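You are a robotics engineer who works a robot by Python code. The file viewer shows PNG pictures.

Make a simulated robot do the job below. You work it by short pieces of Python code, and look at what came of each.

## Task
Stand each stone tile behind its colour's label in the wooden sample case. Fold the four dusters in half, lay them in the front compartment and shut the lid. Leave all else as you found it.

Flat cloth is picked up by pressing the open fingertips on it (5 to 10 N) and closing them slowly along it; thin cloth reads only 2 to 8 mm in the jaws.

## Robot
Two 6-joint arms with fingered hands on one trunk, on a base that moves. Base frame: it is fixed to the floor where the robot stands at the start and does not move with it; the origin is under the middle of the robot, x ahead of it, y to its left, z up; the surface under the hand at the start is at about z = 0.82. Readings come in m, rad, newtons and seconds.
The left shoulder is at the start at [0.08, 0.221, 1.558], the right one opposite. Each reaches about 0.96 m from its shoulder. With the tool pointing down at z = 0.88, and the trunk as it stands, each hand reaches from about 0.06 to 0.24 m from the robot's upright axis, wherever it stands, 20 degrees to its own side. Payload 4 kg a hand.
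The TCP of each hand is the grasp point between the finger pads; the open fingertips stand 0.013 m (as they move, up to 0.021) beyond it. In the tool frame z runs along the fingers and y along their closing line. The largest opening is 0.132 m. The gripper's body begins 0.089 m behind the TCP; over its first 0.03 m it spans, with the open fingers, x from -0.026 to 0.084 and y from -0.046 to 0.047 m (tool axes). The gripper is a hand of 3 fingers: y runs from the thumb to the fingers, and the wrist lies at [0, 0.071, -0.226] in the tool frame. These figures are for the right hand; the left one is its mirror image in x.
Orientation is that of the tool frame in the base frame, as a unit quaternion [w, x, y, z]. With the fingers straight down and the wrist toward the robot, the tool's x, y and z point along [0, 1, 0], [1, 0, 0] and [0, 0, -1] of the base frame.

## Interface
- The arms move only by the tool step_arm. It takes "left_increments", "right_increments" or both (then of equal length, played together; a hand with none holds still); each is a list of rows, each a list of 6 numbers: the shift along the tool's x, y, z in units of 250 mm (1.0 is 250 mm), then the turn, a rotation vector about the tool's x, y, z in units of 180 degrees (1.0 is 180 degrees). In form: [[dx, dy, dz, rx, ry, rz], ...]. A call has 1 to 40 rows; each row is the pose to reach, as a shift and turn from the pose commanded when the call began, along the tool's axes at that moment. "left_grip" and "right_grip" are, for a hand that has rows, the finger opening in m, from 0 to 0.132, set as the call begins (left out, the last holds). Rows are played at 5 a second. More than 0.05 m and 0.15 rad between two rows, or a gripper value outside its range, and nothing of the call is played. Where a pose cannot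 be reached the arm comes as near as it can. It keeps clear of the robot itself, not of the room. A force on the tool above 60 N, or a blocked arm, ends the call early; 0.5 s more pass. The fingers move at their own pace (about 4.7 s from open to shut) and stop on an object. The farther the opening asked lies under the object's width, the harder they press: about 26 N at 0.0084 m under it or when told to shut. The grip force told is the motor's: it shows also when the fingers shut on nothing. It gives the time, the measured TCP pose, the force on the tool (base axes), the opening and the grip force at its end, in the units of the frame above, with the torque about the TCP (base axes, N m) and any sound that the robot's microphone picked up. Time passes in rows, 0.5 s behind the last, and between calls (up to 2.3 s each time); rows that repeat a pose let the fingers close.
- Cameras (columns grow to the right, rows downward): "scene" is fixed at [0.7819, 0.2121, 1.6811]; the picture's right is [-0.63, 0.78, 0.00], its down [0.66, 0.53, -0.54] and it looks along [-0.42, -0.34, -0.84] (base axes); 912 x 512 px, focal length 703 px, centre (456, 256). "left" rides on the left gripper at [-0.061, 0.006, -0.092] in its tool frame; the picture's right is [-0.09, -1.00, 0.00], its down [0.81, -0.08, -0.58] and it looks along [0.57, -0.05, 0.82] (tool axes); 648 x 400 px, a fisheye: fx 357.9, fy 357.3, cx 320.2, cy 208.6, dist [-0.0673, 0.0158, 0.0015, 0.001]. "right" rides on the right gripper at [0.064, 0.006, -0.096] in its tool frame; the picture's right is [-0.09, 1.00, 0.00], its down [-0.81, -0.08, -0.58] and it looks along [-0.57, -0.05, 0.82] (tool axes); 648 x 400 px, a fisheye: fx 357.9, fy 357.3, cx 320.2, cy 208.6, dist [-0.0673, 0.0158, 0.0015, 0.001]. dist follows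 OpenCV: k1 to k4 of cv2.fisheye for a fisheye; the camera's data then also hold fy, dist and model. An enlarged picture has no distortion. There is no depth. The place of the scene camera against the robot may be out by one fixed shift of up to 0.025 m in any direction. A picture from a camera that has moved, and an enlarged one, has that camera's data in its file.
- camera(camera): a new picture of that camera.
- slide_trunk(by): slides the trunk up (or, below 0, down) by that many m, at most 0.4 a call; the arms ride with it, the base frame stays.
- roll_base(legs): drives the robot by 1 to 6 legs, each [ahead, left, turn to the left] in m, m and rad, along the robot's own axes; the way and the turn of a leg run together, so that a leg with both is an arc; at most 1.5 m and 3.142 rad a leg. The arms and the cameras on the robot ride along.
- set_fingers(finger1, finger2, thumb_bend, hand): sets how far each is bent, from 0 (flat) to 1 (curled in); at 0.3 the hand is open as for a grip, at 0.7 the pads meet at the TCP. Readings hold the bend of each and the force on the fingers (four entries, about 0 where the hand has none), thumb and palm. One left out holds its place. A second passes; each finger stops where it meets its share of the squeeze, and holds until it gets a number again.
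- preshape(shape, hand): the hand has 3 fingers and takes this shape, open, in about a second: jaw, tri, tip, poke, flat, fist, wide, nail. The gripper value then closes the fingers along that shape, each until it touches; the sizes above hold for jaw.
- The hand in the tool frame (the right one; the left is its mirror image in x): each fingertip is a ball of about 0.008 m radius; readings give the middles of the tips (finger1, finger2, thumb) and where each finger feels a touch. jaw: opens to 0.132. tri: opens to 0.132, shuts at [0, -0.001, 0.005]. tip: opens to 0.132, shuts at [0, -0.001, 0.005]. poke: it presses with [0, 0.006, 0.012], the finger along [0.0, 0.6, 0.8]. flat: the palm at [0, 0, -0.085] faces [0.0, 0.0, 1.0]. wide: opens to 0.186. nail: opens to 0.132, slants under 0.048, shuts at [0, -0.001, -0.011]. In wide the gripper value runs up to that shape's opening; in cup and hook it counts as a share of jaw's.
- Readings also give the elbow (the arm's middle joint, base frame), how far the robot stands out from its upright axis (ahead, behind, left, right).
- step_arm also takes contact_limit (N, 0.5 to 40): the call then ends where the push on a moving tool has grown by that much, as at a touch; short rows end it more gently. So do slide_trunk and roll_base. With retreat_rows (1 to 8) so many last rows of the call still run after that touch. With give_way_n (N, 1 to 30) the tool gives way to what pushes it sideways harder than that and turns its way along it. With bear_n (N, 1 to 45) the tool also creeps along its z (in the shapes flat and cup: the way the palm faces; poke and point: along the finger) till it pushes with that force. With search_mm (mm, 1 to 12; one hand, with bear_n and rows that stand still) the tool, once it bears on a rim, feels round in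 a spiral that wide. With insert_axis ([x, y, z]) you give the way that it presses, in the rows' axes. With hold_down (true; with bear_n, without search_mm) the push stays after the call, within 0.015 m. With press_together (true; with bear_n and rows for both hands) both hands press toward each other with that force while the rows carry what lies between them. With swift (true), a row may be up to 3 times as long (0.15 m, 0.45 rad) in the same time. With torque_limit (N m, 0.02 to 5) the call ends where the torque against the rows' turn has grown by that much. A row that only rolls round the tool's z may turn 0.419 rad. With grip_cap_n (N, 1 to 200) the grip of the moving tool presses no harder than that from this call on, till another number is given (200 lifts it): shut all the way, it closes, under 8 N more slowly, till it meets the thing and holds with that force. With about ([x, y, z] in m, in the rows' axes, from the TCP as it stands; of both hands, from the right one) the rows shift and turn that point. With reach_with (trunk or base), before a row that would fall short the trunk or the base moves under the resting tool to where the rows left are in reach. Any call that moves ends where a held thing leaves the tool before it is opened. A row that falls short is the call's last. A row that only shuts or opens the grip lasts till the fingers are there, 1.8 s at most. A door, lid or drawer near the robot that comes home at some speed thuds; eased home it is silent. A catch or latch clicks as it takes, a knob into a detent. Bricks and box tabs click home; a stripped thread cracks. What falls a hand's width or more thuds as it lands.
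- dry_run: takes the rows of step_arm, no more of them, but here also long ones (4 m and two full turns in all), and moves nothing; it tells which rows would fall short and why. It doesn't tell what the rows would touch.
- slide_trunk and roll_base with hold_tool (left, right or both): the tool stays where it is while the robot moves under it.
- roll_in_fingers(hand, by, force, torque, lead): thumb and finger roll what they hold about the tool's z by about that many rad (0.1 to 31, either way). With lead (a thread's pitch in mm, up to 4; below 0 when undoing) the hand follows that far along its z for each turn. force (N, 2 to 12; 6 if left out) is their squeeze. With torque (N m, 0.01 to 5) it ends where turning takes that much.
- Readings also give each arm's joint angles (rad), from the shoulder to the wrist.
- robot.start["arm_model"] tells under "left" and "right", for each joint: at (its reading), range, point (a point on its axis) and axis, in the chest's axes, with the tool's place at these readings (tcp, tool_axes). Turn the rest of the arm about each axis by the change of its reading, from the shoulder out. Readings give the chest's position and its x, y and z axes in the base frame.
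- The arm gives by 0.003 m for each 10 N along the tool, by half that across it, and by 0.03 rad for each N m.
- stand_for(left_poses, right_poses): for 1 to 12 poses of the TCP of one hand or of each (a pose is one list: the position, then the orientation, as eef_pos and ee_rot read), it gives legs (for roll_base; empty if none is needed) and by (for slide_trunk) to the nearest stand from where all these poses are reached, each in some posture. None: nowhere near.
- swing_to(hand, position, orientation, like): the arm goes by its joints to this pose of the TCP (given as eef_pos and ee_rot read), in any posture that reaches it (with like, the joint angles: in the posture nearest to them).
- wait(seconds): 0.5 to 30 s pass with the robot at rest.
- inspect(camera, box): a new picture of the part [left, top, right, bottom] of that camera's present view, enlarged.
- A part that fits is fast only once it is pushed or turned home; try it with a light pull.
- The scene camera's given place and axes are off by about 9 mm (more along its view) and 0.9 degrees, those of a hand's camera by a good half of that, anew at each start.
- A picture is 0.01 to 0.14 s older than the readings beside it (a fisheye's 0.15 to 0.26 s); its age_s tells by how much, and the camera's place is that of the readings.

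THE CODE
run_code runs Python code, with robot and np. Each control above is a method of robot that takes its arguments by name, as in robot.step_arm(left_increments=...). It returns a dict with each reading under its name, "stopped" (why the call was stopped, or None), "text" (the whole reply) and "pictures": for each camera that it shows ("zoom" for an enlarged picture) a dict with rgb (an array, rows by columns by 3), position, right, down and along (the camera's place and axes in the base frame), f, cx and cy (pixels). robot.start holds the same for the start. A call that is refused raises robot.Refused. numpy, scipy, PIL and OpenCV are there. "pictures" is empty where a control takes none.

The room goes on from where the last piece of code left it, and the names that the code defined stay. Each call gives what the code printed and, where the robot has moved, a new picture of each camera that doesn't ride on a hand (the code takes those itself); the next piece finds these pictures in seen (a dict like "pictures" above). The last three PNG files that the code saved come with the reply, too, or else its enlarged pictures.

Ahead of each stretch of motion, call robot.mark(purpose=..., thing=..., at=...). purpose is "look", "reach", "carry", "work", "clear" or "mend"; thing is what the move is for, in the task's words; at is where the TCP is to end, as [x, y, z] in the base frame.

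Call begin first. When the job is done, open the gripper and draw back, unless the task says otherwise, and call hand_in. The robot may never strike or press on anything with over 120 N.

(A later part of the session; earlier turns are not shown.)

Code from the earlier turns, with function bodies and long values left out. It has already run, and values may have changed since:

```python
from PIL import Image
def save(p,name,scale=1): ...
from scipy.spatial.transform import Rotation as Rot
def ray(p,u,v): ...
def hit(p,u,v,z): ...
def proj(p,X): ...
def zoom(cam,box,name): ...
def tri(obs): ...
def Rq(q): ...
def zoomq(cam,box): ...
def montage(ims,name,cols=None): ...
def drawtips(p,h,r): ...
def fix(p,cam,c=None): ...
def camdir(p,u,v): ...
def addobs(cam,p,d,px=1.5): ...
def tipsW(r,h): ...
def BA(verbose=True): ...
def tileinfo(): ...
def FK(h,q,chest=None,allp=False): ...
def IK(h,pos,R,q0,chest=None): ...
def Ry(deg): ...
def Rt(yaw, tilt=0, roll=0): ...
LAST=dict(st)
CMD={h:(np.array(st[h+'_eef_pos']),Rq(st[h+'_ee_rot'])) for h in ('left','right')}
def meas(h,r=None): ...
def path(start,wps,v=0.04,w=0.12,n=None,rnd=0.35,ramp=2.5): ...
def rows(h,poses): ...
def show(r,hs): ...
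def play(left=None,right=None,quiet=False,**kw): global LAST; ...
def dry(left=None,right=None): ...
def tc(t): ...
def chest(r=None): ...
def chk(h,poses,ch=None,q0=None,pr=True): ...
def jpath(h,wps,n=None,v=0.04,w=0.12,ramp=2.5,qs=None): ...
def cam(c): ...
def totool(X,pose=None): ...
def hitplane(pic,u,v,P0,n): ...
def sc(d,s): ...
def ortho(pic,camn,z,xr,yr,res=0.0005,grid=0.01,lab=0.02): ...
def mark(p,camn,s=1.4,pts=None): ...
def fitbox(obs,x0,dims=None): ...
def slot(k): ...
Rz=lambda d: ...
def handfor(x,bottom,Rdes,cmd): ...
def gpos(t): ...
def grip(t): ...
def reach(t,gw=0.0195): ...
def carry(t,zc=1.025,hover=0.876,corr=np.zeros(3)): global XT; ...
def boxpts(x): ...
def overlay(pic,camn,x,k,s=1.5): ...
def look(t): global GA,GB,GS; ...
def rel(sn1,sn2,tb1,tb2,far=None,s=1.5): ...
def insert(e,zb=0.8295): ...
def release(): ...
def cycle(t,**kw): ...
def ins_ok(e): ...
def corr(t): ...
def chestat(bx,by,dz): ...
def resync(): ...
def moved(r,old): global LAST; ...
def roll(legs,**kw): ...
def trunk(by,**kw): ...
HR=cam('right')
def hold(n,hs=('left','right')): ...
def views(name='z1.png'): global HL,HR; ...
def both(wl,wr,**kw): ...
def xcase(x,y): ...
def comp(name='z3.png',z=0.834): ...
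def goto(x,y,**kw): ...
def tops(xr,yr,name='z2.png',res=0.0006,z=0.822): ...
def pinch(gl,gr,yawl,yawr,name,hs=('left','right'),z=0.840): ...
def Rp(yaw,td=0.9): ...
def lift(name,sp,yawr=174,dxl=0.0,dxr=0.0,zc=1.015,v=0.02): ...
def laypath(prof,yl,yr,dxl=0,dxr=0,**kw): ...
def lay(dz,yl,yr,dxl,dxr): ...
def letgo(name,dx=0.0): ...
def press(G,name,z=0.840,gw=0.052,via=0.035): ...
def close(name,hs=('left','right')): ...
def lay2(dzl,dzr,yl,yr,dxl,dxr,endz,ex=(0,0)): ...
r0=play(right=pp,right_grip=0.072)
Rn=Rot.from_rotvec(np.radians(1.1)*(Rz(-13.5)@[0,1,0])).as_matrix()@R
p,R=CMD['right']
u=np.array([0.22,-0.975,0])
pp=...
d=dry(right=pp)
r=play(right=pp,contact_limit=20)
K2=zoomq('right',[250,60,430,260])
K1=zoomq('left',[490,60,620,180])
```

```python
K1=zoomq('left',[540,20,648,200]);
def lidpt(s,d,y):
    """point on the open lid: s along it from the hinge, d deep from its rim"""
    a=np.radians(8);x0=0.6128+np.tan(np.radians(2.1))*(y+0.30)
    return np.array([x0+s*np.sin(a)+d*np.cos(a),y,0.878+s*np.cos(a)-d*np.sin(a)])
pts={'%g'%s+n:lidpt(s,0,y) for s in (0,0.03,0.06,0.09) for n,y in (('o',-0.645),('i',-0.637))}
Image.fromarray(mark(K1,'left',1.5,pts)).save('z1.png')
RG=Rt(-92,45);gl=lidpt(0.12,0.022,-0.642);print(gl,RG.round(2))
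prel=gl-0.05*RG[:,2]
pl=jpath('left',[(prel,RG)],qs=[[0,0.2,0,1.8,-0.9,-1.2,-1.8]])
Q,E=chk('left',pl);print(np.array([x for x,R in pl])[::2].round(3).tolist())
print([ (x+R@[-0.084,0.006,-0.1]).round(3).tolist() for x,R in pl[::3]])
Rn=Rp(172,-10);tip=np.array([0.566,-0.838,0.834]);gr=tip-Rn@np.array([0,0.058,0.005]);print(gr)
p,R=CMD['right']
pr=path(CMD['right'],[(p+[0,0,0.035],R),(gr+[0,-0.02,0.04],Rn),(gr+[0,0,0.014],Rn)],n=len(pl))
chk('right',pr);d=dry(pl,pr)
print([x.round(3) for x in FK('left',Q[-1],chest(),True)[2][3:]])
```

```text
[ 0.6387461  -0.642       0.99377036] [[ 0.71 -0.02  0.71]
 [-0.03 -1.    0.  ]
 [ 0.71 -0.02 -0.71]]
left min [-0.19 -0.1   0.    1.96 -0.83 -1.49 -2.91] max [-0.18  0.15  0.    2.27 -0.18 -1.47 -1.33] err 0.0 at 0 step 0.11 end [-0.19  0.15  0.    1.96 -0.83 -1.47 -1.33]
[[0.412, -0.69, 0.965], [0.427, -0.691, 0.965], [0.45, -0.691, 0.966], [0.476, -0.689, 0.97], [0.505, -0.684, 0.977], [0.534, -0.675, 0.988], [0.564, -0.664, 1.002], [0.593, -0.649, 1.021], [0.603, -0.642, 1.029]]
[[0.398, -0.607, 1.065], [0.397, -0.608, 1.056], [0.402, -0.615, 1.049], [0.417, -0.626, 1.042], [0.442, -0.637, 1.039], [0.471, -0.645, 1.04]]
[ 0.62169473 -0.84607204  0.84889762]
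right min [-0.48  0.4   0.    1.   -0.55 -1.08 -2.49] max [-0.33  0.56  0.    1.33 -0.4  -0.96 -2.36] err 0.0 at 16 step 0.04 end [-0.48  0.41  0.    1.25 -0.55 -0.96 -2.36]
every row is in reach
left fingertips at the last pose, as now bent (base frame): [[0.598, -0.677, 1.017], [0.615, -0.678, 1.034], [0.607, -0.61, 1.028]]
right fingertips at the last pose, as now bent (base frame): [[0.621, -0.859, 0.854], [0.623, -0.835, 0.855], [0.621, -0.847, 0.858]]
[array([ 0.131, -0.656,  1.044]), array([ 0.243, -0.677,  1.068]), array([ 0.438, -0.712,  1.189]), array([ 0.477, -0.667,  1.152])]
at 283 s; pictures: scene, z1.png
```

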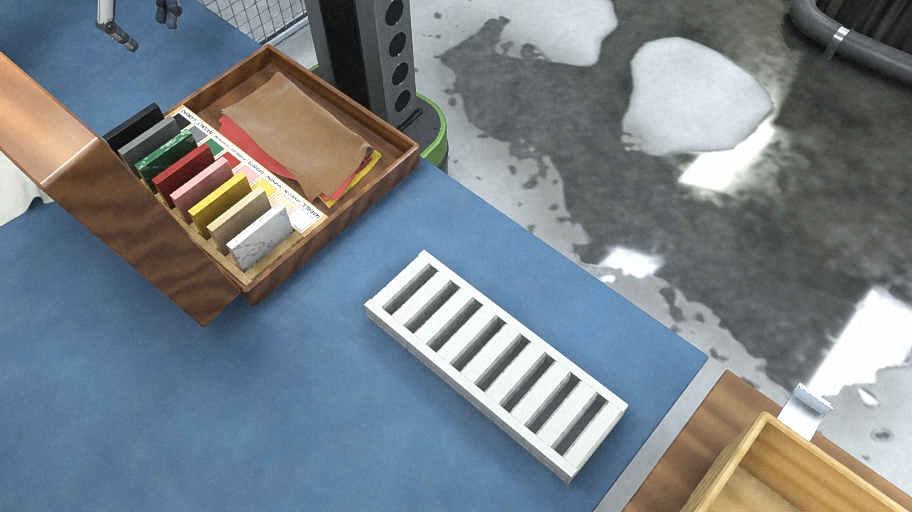

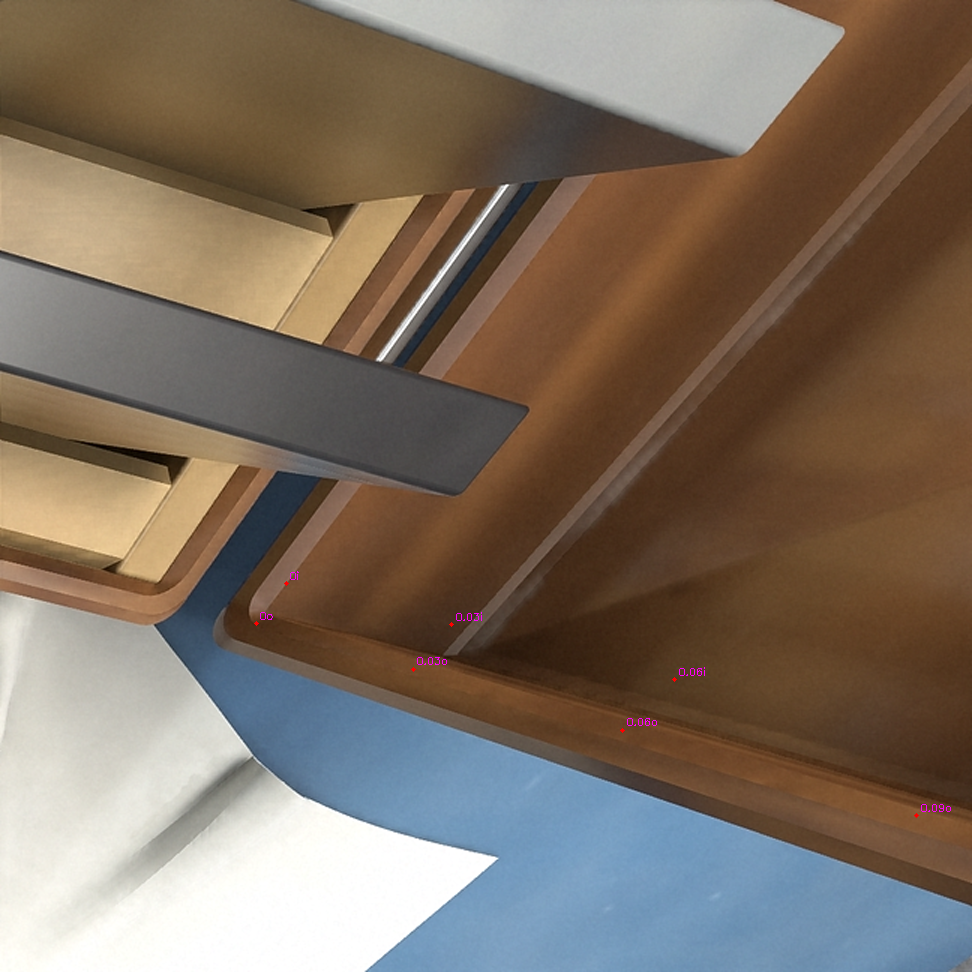

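```python
import inspect as _i
print(prel,gl,gr)
print(len(pl),len(pr))
views()
```

```text
[ 0.60339076 -0.642       1.0291257 ] [ 0.6387461  -0.642       0.99377036] [ 0.62169473 -0.84607204  0.84889762]
17 17
at 286 s; pictures: z1.png
```

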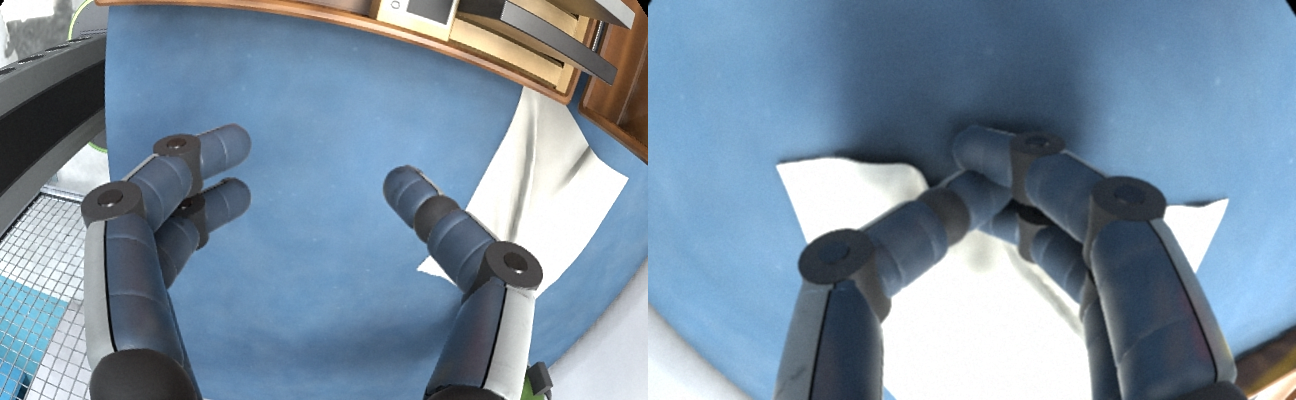

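```python
Z=zoomq('left',[470,20,648,180]);save(Z,'z1.png')
S=cam('scene');save(S,'z2.png')
print([ (np.round(p,3)) for p,R in pl[::4]],[ (np.round(p,3)) for p,R in pr[::4]])
print(pl[-1],pr[-1])
print(LAST['text'])
```

```text
[array([ 0.412, -0.69 ,  0.965]), array([ 0.45 , -0.691,  0.966]), array([ 0.505, -0.684,  0.977]), array([ 0.564, -0.664,  1.002]), array([ 0.603, -0.642,  1.029])] [array([ 0.652, -0.911,  0.842]), array([ 0.65 , -0.907,  0.871]), array([ 0.635, -0.886,  0.883]), array([ 0.623, -0.862,  0.881]), array([ 0.622, -0.846,  0.863])]
(array([ 0.60339076, -0.642     ,  1.0291257 ]), array([[ 0.70667603, -0.02467767,  0.70710678],
       [-0.0348995 , -0.99939083,  0.        ],
       [ 0.70667603, -0.02467767, -0.70710678]])) (array([ 0.62169473, -0.84607204,  0.86289762]), array([[-0.13705875, -0.97522367,  0.17364818],
       [-0.99026807,  0.1391731 ,  0.        ],
       [-0.02416716, -0.17195825, -0.98480775]]))
time: 276.6
left_eef_pos: [0.4104, -0.6925, 0.9654]
left_ee_rot: [-0.002, 0.73, -0.683, -0.001]
left_force: [2.0, -2.0, -0.1]
left_moment: [0.13, 0.14, 0.12]
left_grip_width: 0.05
left_grip_force: 0.1
left_shape: jaw
left_bend: [0.55, 0.55, 0.55]
left_finger forces: [0.0, 0.0, 0.0, 0.0, 0.1, 0.0]
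left_fingertips: [[-0.0122, 0.0327, 0.0055], [0.0122, 0.0335, 0.0048], [-0.0003, -0.0336, 0.0044]]
left_joint angles: [-0.201, -0.106, 0.0, 2.272, -0.175, -1.482, -2.927]
left_elbow: [0.038, -0.639, 1.032]
right_eef_pos: [0.6519, -0.9115, 0.8371]
right_ee_rot: [-0.003, -0.62, 0.784, 0.002]
right_force: [-0.6, 0.2, 2.0]
right_moment: [0.04, 0.02, 0.02]
right_grip_width: 0.0
right_grip_force: 11.8
right_shape: jaw
right_bend: [0.71, 0.71, 0.7]
right_finger forces: [0.0, 0.0, 0.1, 0.0, 0.0, 0.0]
right_fingertips: [[0.0118, 0.0037, 0.0056], [-0.012, 0.0044, 0.006], [0.0005, -0.0022, 0.0041]]
right_joint angles: [-0.326, 0.557, 0.0, 0.991, -0.422, -0.979, -2.445]
right_elbow: [0.26, -1.006, 1.11]
right joints allow a turn about the tool's z of: [0.873, -0.349]
trunk travel left (down, up): [-0.661, 0.179]
robot x, y, heading: [-0.0363, -0.8615, -0.002]
stands out: [0.74, 0.29, 0.31, 0.31]
chest position: [-0.036, -0.86, 1.4085]
chest axes: [[1.0, 0.0036, -0.0022], [-0.0036, 1.0, -0.0004], [0.0022, 0.0004, 1.0]]
at 289 s; pictures: z1.png, z2.png
```

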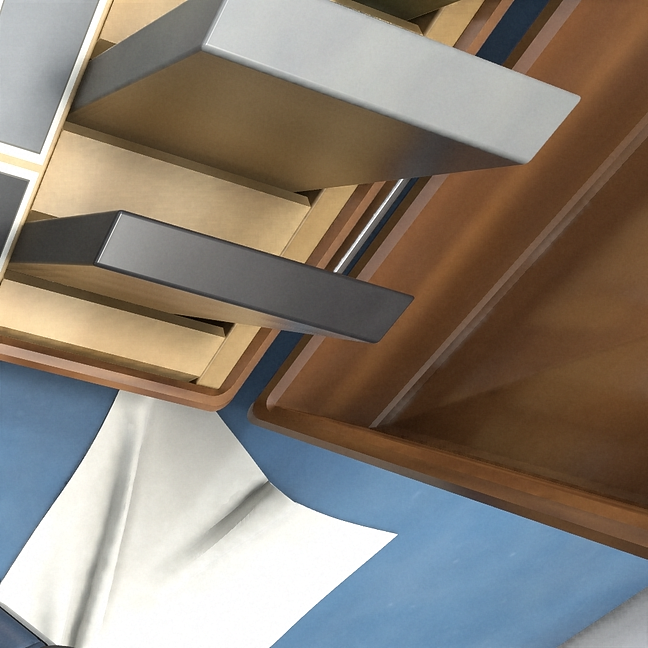

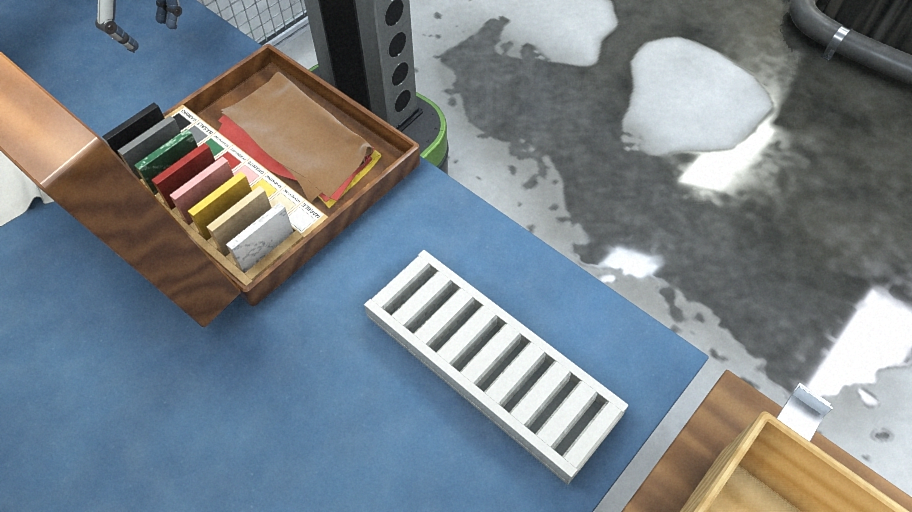

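```python
prel=prel+[0,-0.004,0];gl=gl+[0,-0.004,0]
pl=[(p+np.array([0,-0.004,0])*(i+1)/len(pl),R) for i,(p,R) in enumerate(pl)]
d=dry(pl,pr);assert 'every row is in reach' in d['text']
robot.mark(purpose='mend',thing='white duster pinned under the case',at=[float(v) for v in gl])
r=play(pl,pr,left_grip=0.05,right_grip=0.10)
views()
tops((0.45,0.85),(-1.0,-0.6),'z2.png',res=0.0007)
```

```text
every row is in reach
left fingertips at the last pose, as now bent (base frame): [[0.598, -0.681, 1.017], [0.615, -0.682, 1.034], [0.607, -0.614, 1.028]]
right fingertips at the last pose, as now bent (base frame): [[0.621, -0.859, 0.854], [0.623, -0.835, 0.855], [0.621, -0.847, 0.858]]
left t 294.8 pos [ 0.6037 -0.6483  1.0297] dpos [ 0.3 -2.3  0.6] drot [ 0.2 -0.   0.1] F [0.2, -2.1, -1.9] M [0.21, -0.25, 0.24] w 0.05 gf 0.1 q [-0.204, 0.155, 0.0, 1.96, -0.843, -1.482, -1.318]
right t 294.8 pos [ 0.6216 -0.8472  0.8589] dpos [-0.1 -1.1 -4. ] drot [-0.2  0.1 -0.1] F [0.4, -0.1, 1.0] M [0.0, 0.09, 0.0] w 0.1002 gf 0.1 q [-0.476, 0.412, 0.0, 1.241, -0.559, -0.956, -2.353]
TEXT ["left joints allow a turn about the tool's z of: [1.396, -0.873]", "right joints allow a turn about the tool's z of: [1.92, -0.349]"]
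at 295 s; pictures: scene, z1.png, z2.png
```

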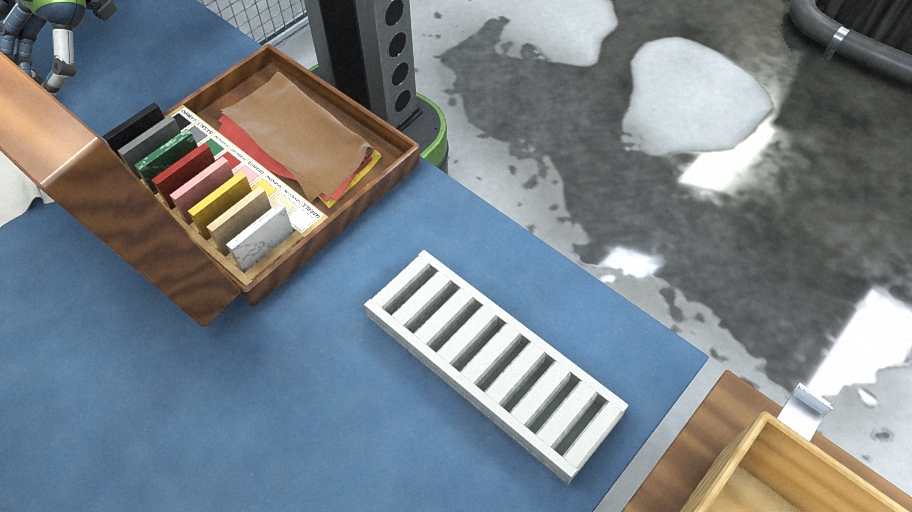

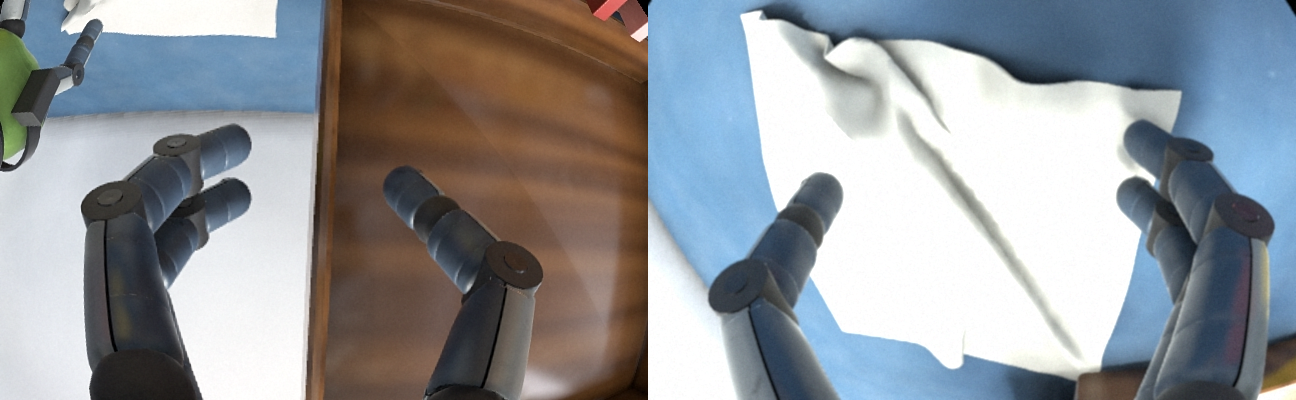

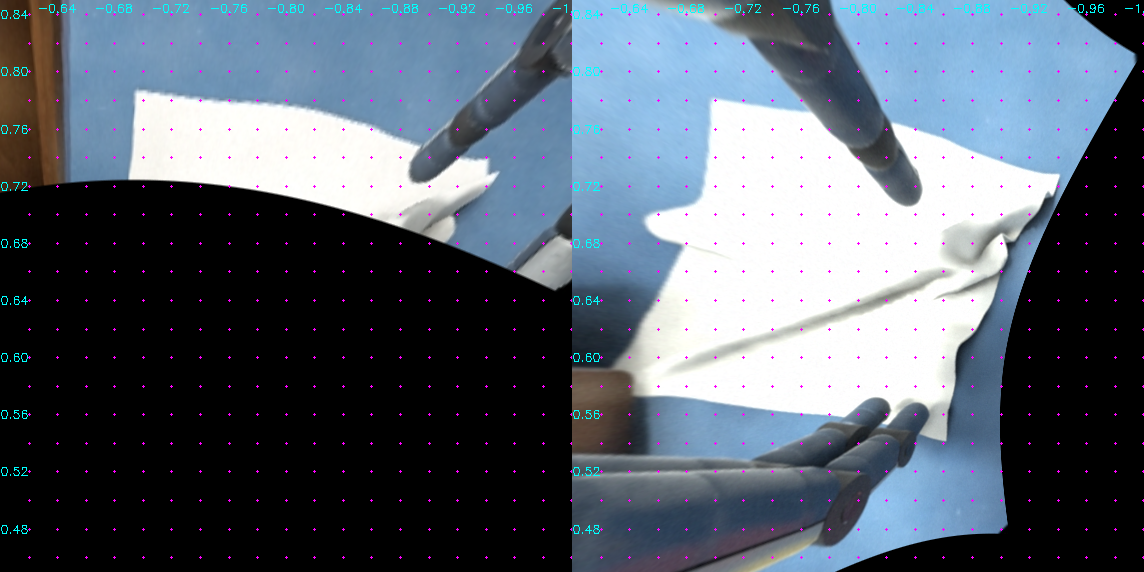

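```python
print(tipsW(LAST,'right').round(4),tipsW(LAST,'left').round(4))
RGd=CMD['left'][1];Rn=CMD['right'][1]
gr2=gr+[0.012,0.008,0.004]
pl=path(CMD['left'],[(gl+[0,0.001,0],RGd)],v=0.015);pr=path(CMD['right'],[(gr2+[0,0,0.004],Rn)],n=len(pl))
d=dry(pl,pr);assert 'every row is in reach' in d['text']
r=play(pl,pr,left_grip=0.036)
F0=np.array(r['left_force'])
r=play(left=[CMD['left']]*8,left_grip=0.0)
print(r['left_finger forces'],r['left_fingertips'],tipsW(r,'right').round(4))
views()
```

```text
[[ 0.5649 -0.8513  0.8428]
 [ 0.567  -0.8278  0.8444]
 [ 0.6793 -0.8554  0.8653]] [[ 0.5982 -0.6805  1.0162]
 [ 0.615  -0.6822  1.034 ]
 [ 0.6074 -0.6147  1.0273]]
every row is in reach
left fingertips at the last pose, as now bent (base frame): [[0.633, -0.68, 0.982], [0.65, -0.681, 0.999], [0.643, -0.613, 0.993]]
right fingertips at the last pose, as now bent (base frame): [[0.577, -0.843, 0.837], [0.58, -0.819, 0.838], [0.692, -0.847, 0.859]]
left t 296.4 pos [ 0.6389 -0.6474  0.994 ] dpos [ 0.2 -2.4  0.2] drot [ 0.2 -0.   0.1] F [0.0, -1.4, -1.3] M [0.07, -0.24, 0.15] w 0.0351 gf 0.1 q [-0.187, 0.206, 0.0, 1.782, -0.848, -1.386, -1.23]
right t 296.4 pos [ 0.6332 -0.8389  0.8525] dpos [-0.5 -0.8 -4.4] drot [-0.2  0.1 -0.1] F [0.2, 0.2, 0.7] M [-0.05, 0.05, -0.02] w 0.1002 gf 0.0 q [-0.48, 0.459, 0.0, 1.152, -0.578, -0.922, -2.32]
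TEXT ["left joints allow a turn about the tool's z of: [1.396, -4.538]", "right joints allow a turn about the tool's z of: [1.396, -0.349]"]
left t 300.2 pos [ 0.6397 -0.6475  0.9936] dpos [ 1.  -2.5 -0.2] drot [ 0.2  0.1 -0. ] F [2.5, -1.9, -1.2] M [0.1, -0.19, 0.17] w 0.0043 gf 25.9 q [-0.185, 0.206, 0.0, 1.78, -0.845, -1.384, -1.232]
TEXT ["left joints allow a turn about the tool's z of: [1.396, -4.538]"]
[12.3, 11.8, 0.0, 0.1, 24.2, 0.0] [[-0.0114, 0.0092, 0.005], [0.0124, 0.0107, 0.0053], [0.0003, -0.0084, 0.0037]] [[ 0.577  -0.8431  0.8363]
 [ 0.5791 -0.8196  0.8379]
 [ 0.6914 -0.8472  0.8588]]
at 300 s; pictures: scene, z1.png
```

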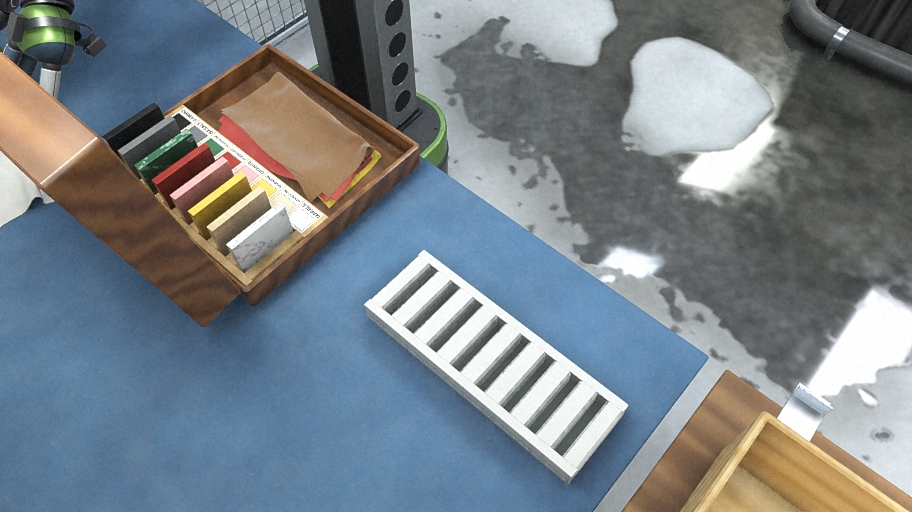

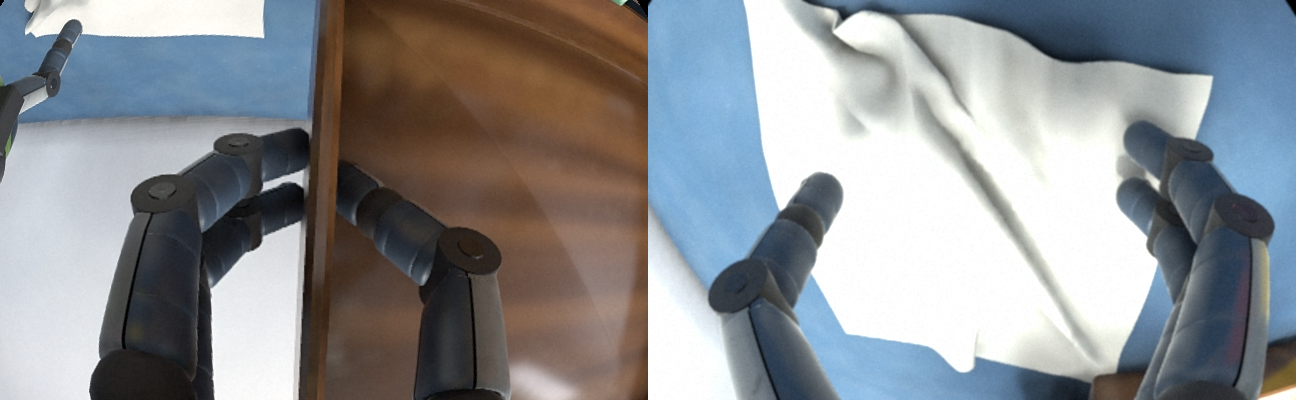

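```python
F0=np.array(LAST['left_force']);L0=CMD['left'];S0=cam('scene');HR0=HR
robot.mark(purpose='mend',thing='case corner resting on the white duster',at=[float(v) for v in L0[0]+[0,0,0.012]])
pl=path(L0,[(L0[0]+[0,0,0.012],L0[1])],n=6)+[(L0[0]+[0,0,0.012],L0[1])]*2
r=play(left=pl)
print((np.array(r['left_force'])-F0).round(1),r['left_finger forces'],r['left_fingertips'],r.get('sound'))
views();save(zoomq('right',[380,300,648,400]),'z2.png')
```

```text
left t 301.8 pos [ 0.6383 -0.6468  0.9985] dpos [-0.4 -1.8 -7.3] drot [ 0.1  0.6 -0.1] F [-2.1, -1.6, -23.2] M [0.14, -0.2, 0.14] w 0.0038 gf 26.8 q [-0.185, 0.208, 0.0, 1.801, -0.838, -1.405, -1.255]
TEXT ["left joints allow a turn about the tool's z of: [1.396, -1.396]"]
[ -4.6   0.3 -22. ] [10.9, 11.4, 0.0, 0.1, 22.3, 0.0] [[-0.0114, 0.0092, 0.005], [0.0124, 0.0107, 0.0053], [0.0003, -0.0084, 0.0037]] None
at 302 s; pictures: scene, z1.png, z2.png
```

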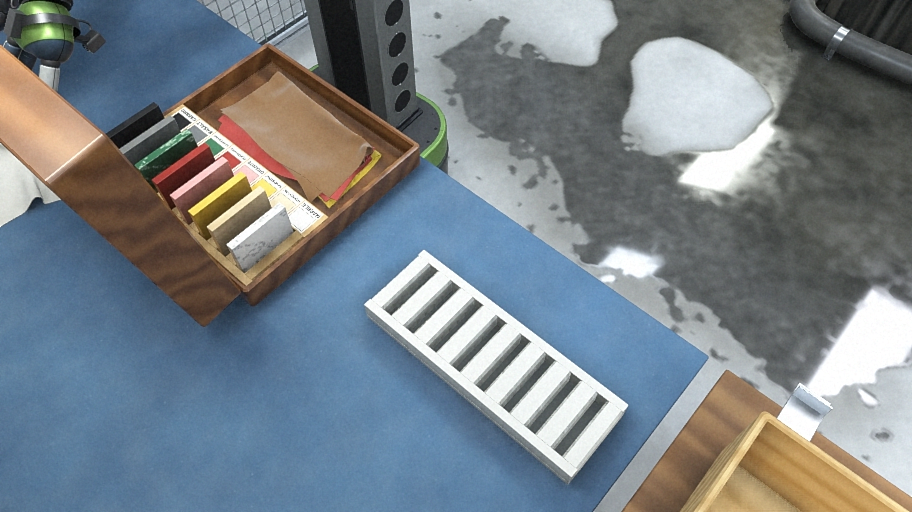

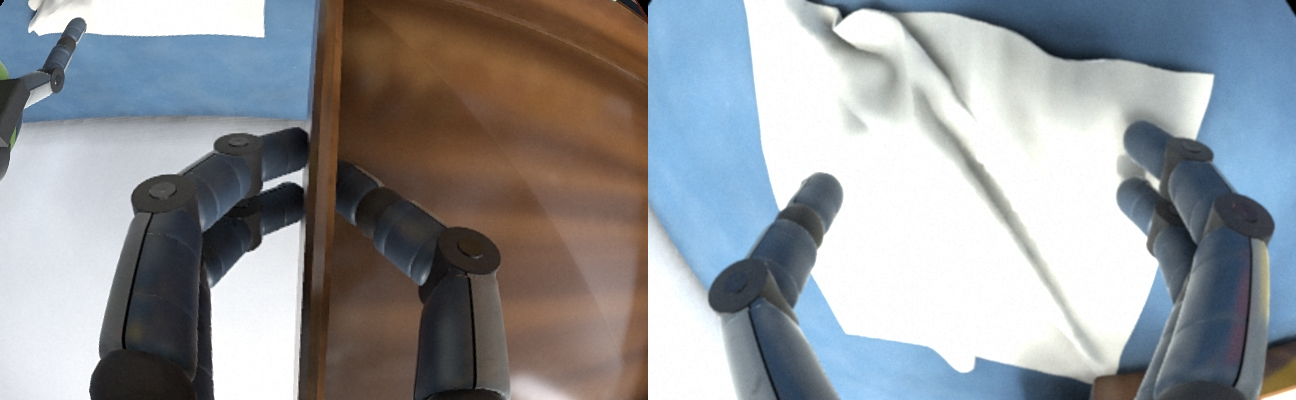

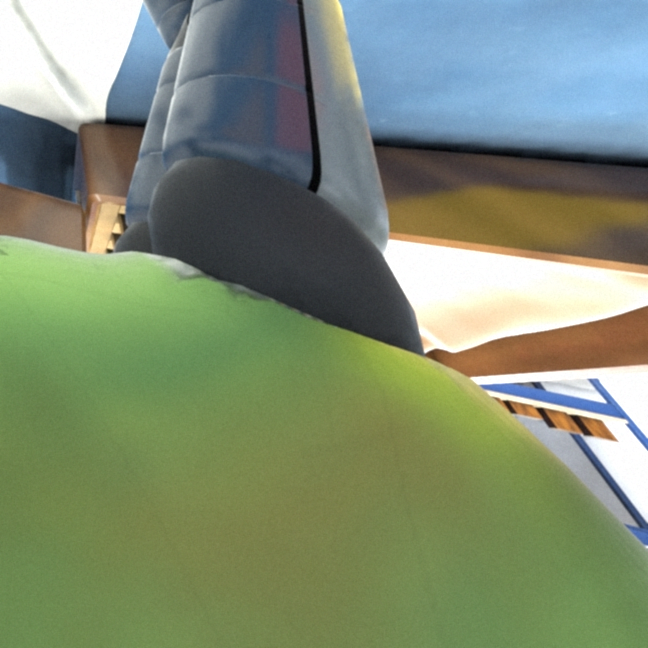

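```python
import cv2
def cropz(p,box,s=6):
    x0,y0,x1,y1=box;return cv2.resize(np.asarray(p['rgb'])[y0:y1,x0:x1],None,fx=s,fy=s,interpolation=cv2.INTER_CUBIC)
S1=cam('scene')
a=np.hstack([cropz(HR0,(400,330,500,400)),cropz(HR,(400,330,500,400))])
b=np.hstack([cropz(S0,(90,70,190,170)),cropz(S1,(90,70,190,170))])
Image.fromarray(np.vstack([a,b])).save('z1.png')
g=lambda p,b:cv2.cvtColor(np.ascontiguousarray(np.asarray(p['rgb'])[b[1]:b[3],b[0]:b[2]]),cv2.COLOR_RGB2GRAY).astype(np.float32)
for nm,b in (('rear right',(125,95,185,135)),('front right',(245,35,295,70)),('front left',(385,125,430,165)),('rear left',(225,270,275,312))):
    print(nm,cv2.phaseCorrelate(g(S0,b),g(S1,b)))
```

```text
rear right ((0.021642555660356777, -0.24400964822091353), 0.9694784855842591)
front right ((-0.023834432264401073, -0.34538817753140805), 0.9644153934054904)
front left ((0.43816179935677013, 0.17618091508491318), 1.0594349879688687)
rear left ((0.15387194062352094, 0.6415223913434716), 1.030650650660197)
at 302 s; pictures: z1.png
```

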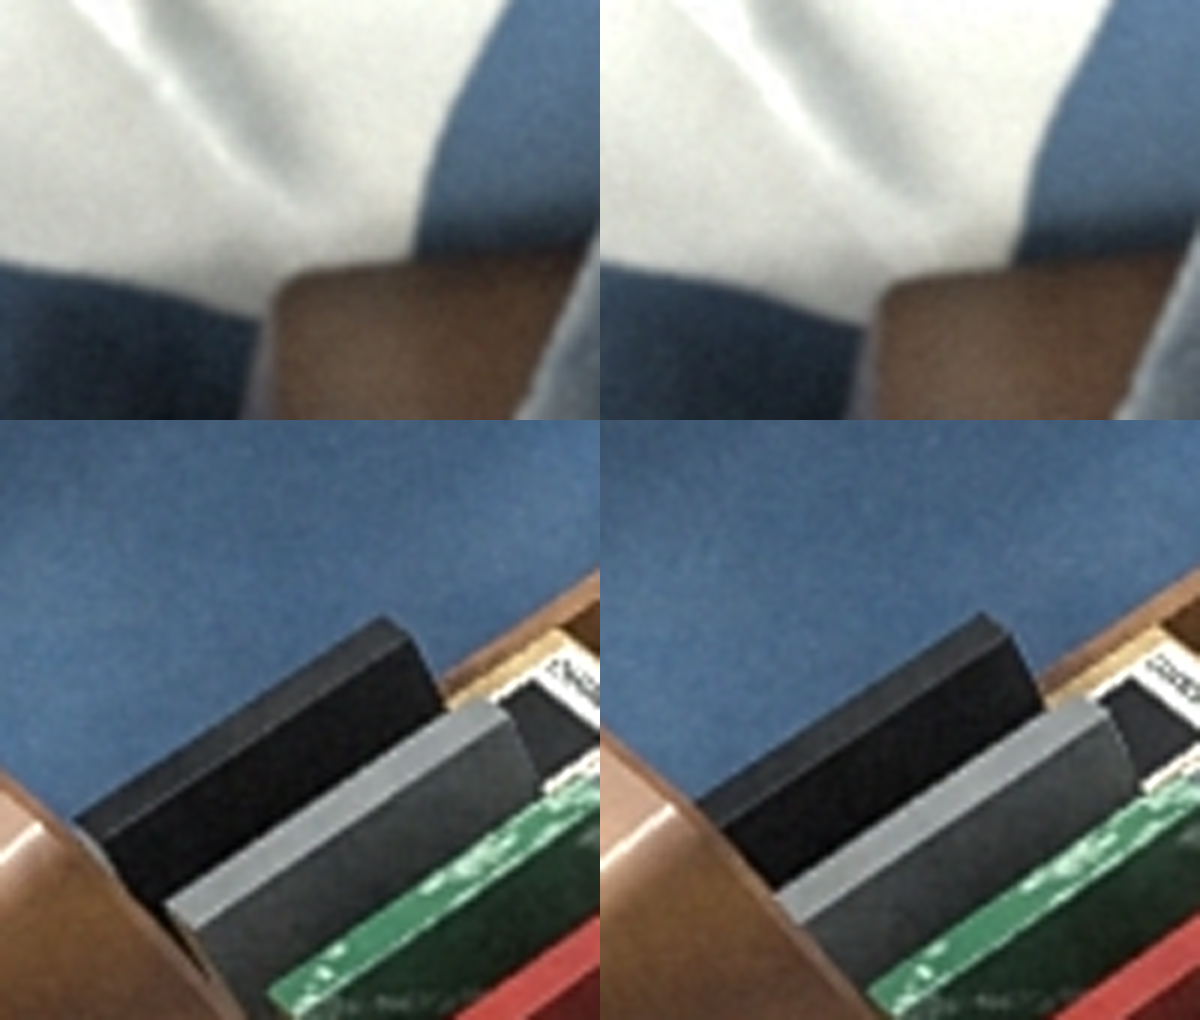

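```python
L1=CMD['left'];R1=CMD['right'];FR0=np.array(LAST['right_force'])
pl=path(L1,[(L1[0]+[0.001,0,0.007],L1[1])],n=3);pr=path(R1,[(R1[0]+[0,0,-0.004],R1[1])],n=3)
r=play(pl,pr)
print((np.array(r['left_force'])-F0).round(1),r['left_finger forces'],(np.array(r['right_force'])-FR0).round(1),tipsW(r,'right').round(4))
views()
a=np.hstack([cropz(HR0,(400,330,500,400)),cropz(HR,(400,330,500,400))]);Image.fromarray(a).save('z2.png')
```

```text
left t 302.9 pos [ 0.6401 -0.6466  1.0066] dpos [ 0.4 -1.6 -6.2] drot [ 0.1  0.4 -0.1] F [-2.5, -2.0, -23.3] M [0.06, -0.22, 0.08] w 0.0035 gf 25.9 q [-0.183, 0.218, 0.0, 1.812, -0.834, -1.415, -1.269]
right t 302.9 pos [ 0.6345 -0.839   0.8483] dpos [ 0.8 -0.9 -4.6] drot [-0.2  0.3 -0.2] F [0.1, 0.2, 1.0] M [-0.05, 0.05, -0.02] w 0.1002 gf 0.0 q [-0.48, 0.457, 0.0, 1.145, -0.581, -0.915, -2.314]
TEXT ["left joints allow a turn about the tool's z of: [1.396, -1.222]", "right joints allow a turn about the tool's z of: [1.396, -0.349]"]
[ -5.   -0.1 -22.1] [11.4, 11.5, 0.0, 0.1, 21.9, 0.0] [-0.4 -0.5  0.3] [[ 0.5777 -0.843   0.8324]
 [ 0.5799 -0.8195  0.834 ]
 [ 0.6922 -0.8473  0.8545]]
at 303 s; pictures: scene, z1.png, z2.png
```

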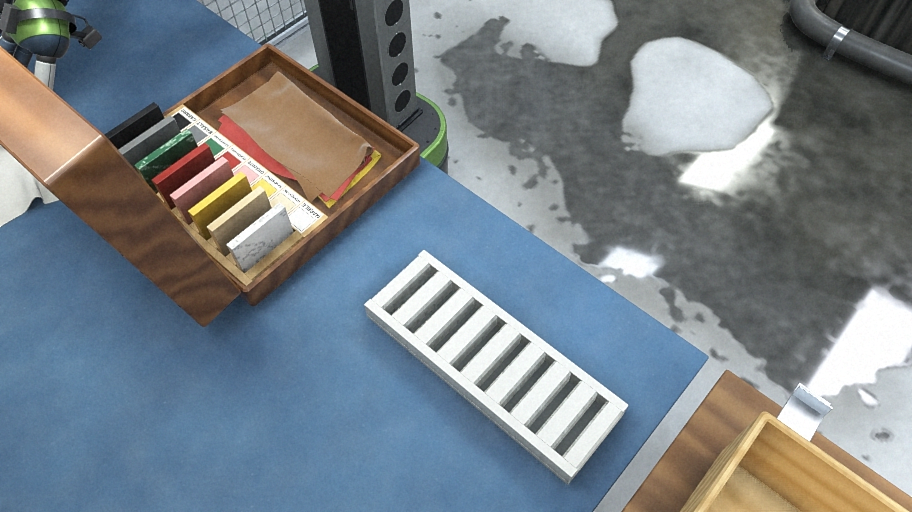

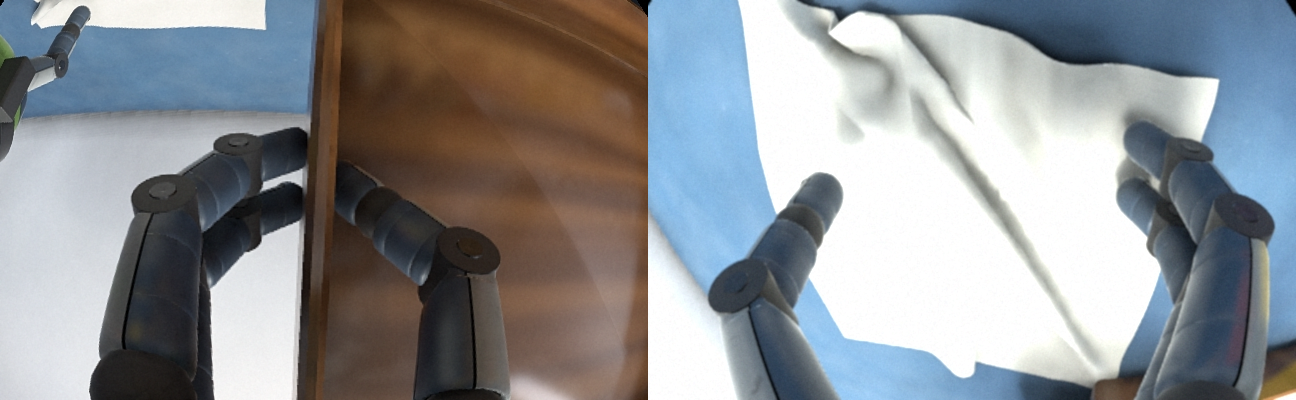

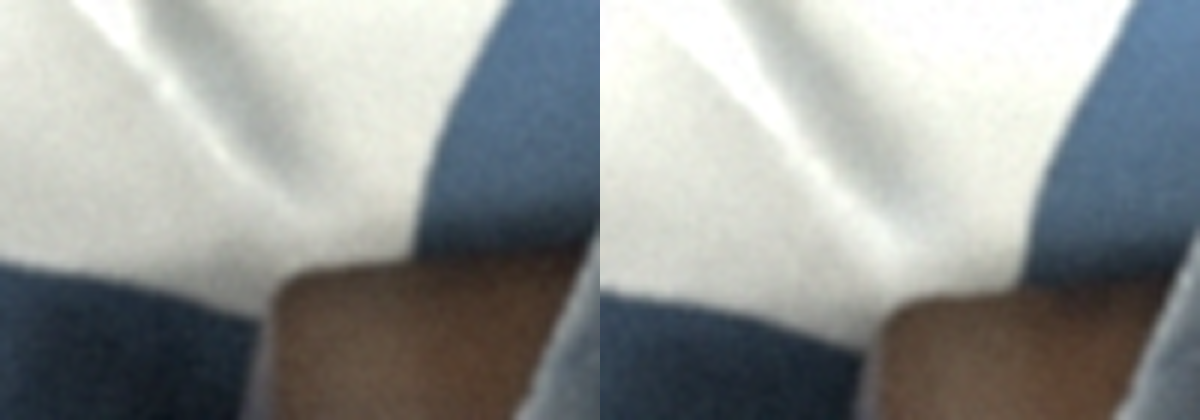

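```python
S2=cam('scene')
b=np.hstack([cropz(S,(0,40,130,200),3) for S in (S0,S1,S2)])
c=np.hstack([cropz(S,(170,200,300,360),3) for S in (S0,S1,S2)])
Image.fromarray(np.vstack([b,c])).save('z1.png')
for nm,b in (('lid top',(0,50,110,190)),('rear right',(125,95,185,135)),('front right',(245,35,295,70)),('front left',(385,125,430,165)),('rear left',(225,270,275,312))):
    print(nm,np.round(cv2.phaseCorrelate(g(S0,b),g(S1,b))[0],2),np.round(cv2.phaseCorrelate(g(S1,b),g(S2,b))[0],2))
print(LAST['text'])
```

```text
lid top [-0.    0.27] [-0.33  0.61]
rear right [ 0.02 -0.24] [-0.12 -0.01]
front right [-0.02 -0.35] [-0.14  0.04]
front left [0.44 0.18] [ 0.46 -0.08]
rear left [0.15 0.64] [-0.03  0.55]
time: 302.9
left_eef_pos: [0.6401, -0.6466, 1.0066]
left_ee_rot: [-0.007, 0.925, -0.017, 0.379]
left_force: [-2.5, -2.0, -23.3]
left_moment: [0.06, -0.22, 0.08]
left_grip_width: 0.0035
left_grip_force: 25.9
left_shape: jaw
left_bend: [0.69, 0.69, 0.69]
left_finger forces: [11.4, 11.5, 0.0, 0.1, 21.9, 0.0]
left_fingertips: [[-0.0122, 0.0101, 0.0063], [0.0124, 0.0107, 0.0053], [0.0003, -0.0084, 0.0037]]
left_touch: [[-0.0115, 0.0048, 0.0057], [0.0109, 0.0057, 0.0051], [-0.0005, -0.0031, 0.0031]]
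left_joint angles: [-0.183, 0.218, 0.0, 1.812, -0.834, -1.415, -1.269]
left_elbow: [0.156, -0.661, 1.051]
right_eef_pos: [0.6345, -0.839, 0.8483]
right_ee_rot: [0.063, -0.653, 0.753, -0.057]
right_force: [0.1, 0.2, 1.0]
right_moment: [-0.05, 0.05, -0.02]
right_grip_width: 0.1002
right_grip_force: 0.0
right_shape: jaw
right_bend: [0.4, 0.4, 0.4]
right_finger forces: [0.0, 0.1, 0.0, 0.1, 0.0, 0.0]
right_fingertips: [[0.0122, 0.0575, 0.0061], [-0.0114, 0.0584, 0.0048], [0.0, -0.0585, 0.0037]]
right_joint angles: [-0.48, 0.457, 0.0, 1.145, -0.581, -0.915, -2.314]
right_elbow: [0.218, -0.988, 1.089]
left joints allow a turn about the tool's z of: [1.396, -1.222]
right joints allow a turn about the tool's z of: [1.396, -0.349]
trunk travel left (down, up): [-0.661, 0.179]
robot x, y, heading: [-0.0363, -0.8615, -0.002]
stands out: [0.74, 0.29, 0.31, 0.32]
chest position: [-0.0328, -0.8591, 1.4084]
chest axes: [[1.0, 0.0036, -0.0046], [-0.0036, 1.0, -0.001], [0.0046, 0.001, 1.0]]
at 303 s; pictures: z1.png
```

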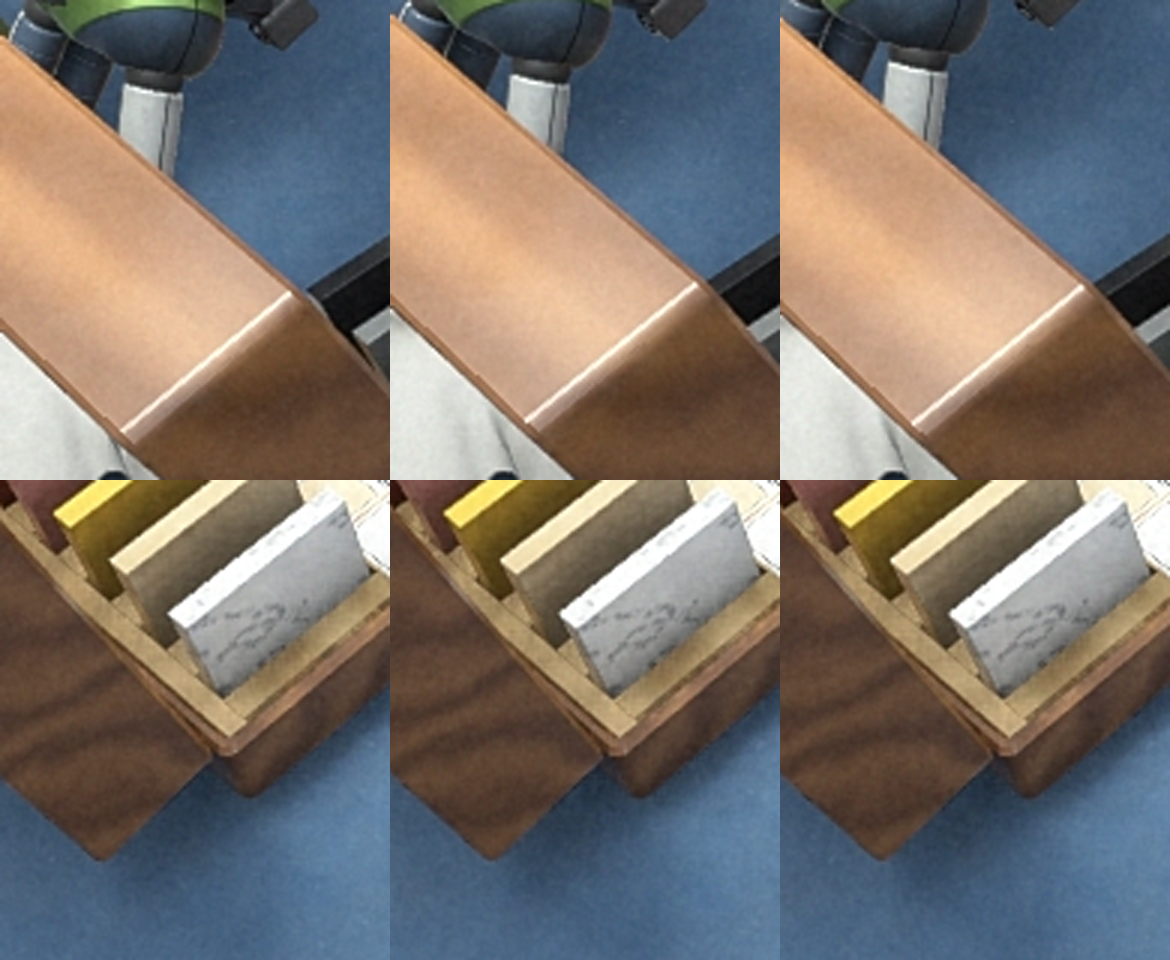

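```python
R1=CMD['right'];HRa=HR
e=R1[0]+[-0.022,-0.045,0]
pr=[R1]*3+path(R1,[(e,R1[1])],v=0.008)
d=dry(right=pr)
robot.mark(purpose='mend',thing='white duster',at=[float(v) for v in e])
r=play(right=pr,bear_n=7)
print((np.array(r['left_force'])-F0).round(1),(np.array(r['right_force'])-FR0).round(1),tipsW(r,'right').round(4))
views();tops((0.45,0.85),(-1.0,-0.6),'z2.png',res=0.0007)
```

```text
every row is in reach
right fingertips at the last pose, as now bent (base frame): [[0.555, -0.888, 0.833], [0.558, -0.864, 0.834], [0.67, -0.892, 0.855]]
right t 306.0 pos [ 0.6156 -0.8807  0.844 ] dpos [0. 0. 0.] drot [0. 0. 0.] F [2.9, 5.8, 7.4] M [-0.06, 0.54, -0.32] w 0.0999 gf 0.0 q [-0.419, 0.353, 0.0, 1.293, -0.517, -0.929, -2.4]
TEXT ["right joints allow a turn about the tool's z of: [5.585, -0.349]"]
[ -5.5  -0.3 -20.9] [2.4 5.1 6.7] [[ 0.5581 -0.8846  0.8297]
 [ 0.5611 -0.8607  0.8301]
 [ 0.6733 -0.8894  0.8498]]
at 306 s; pictures: scene, z1.png, z2.png
```

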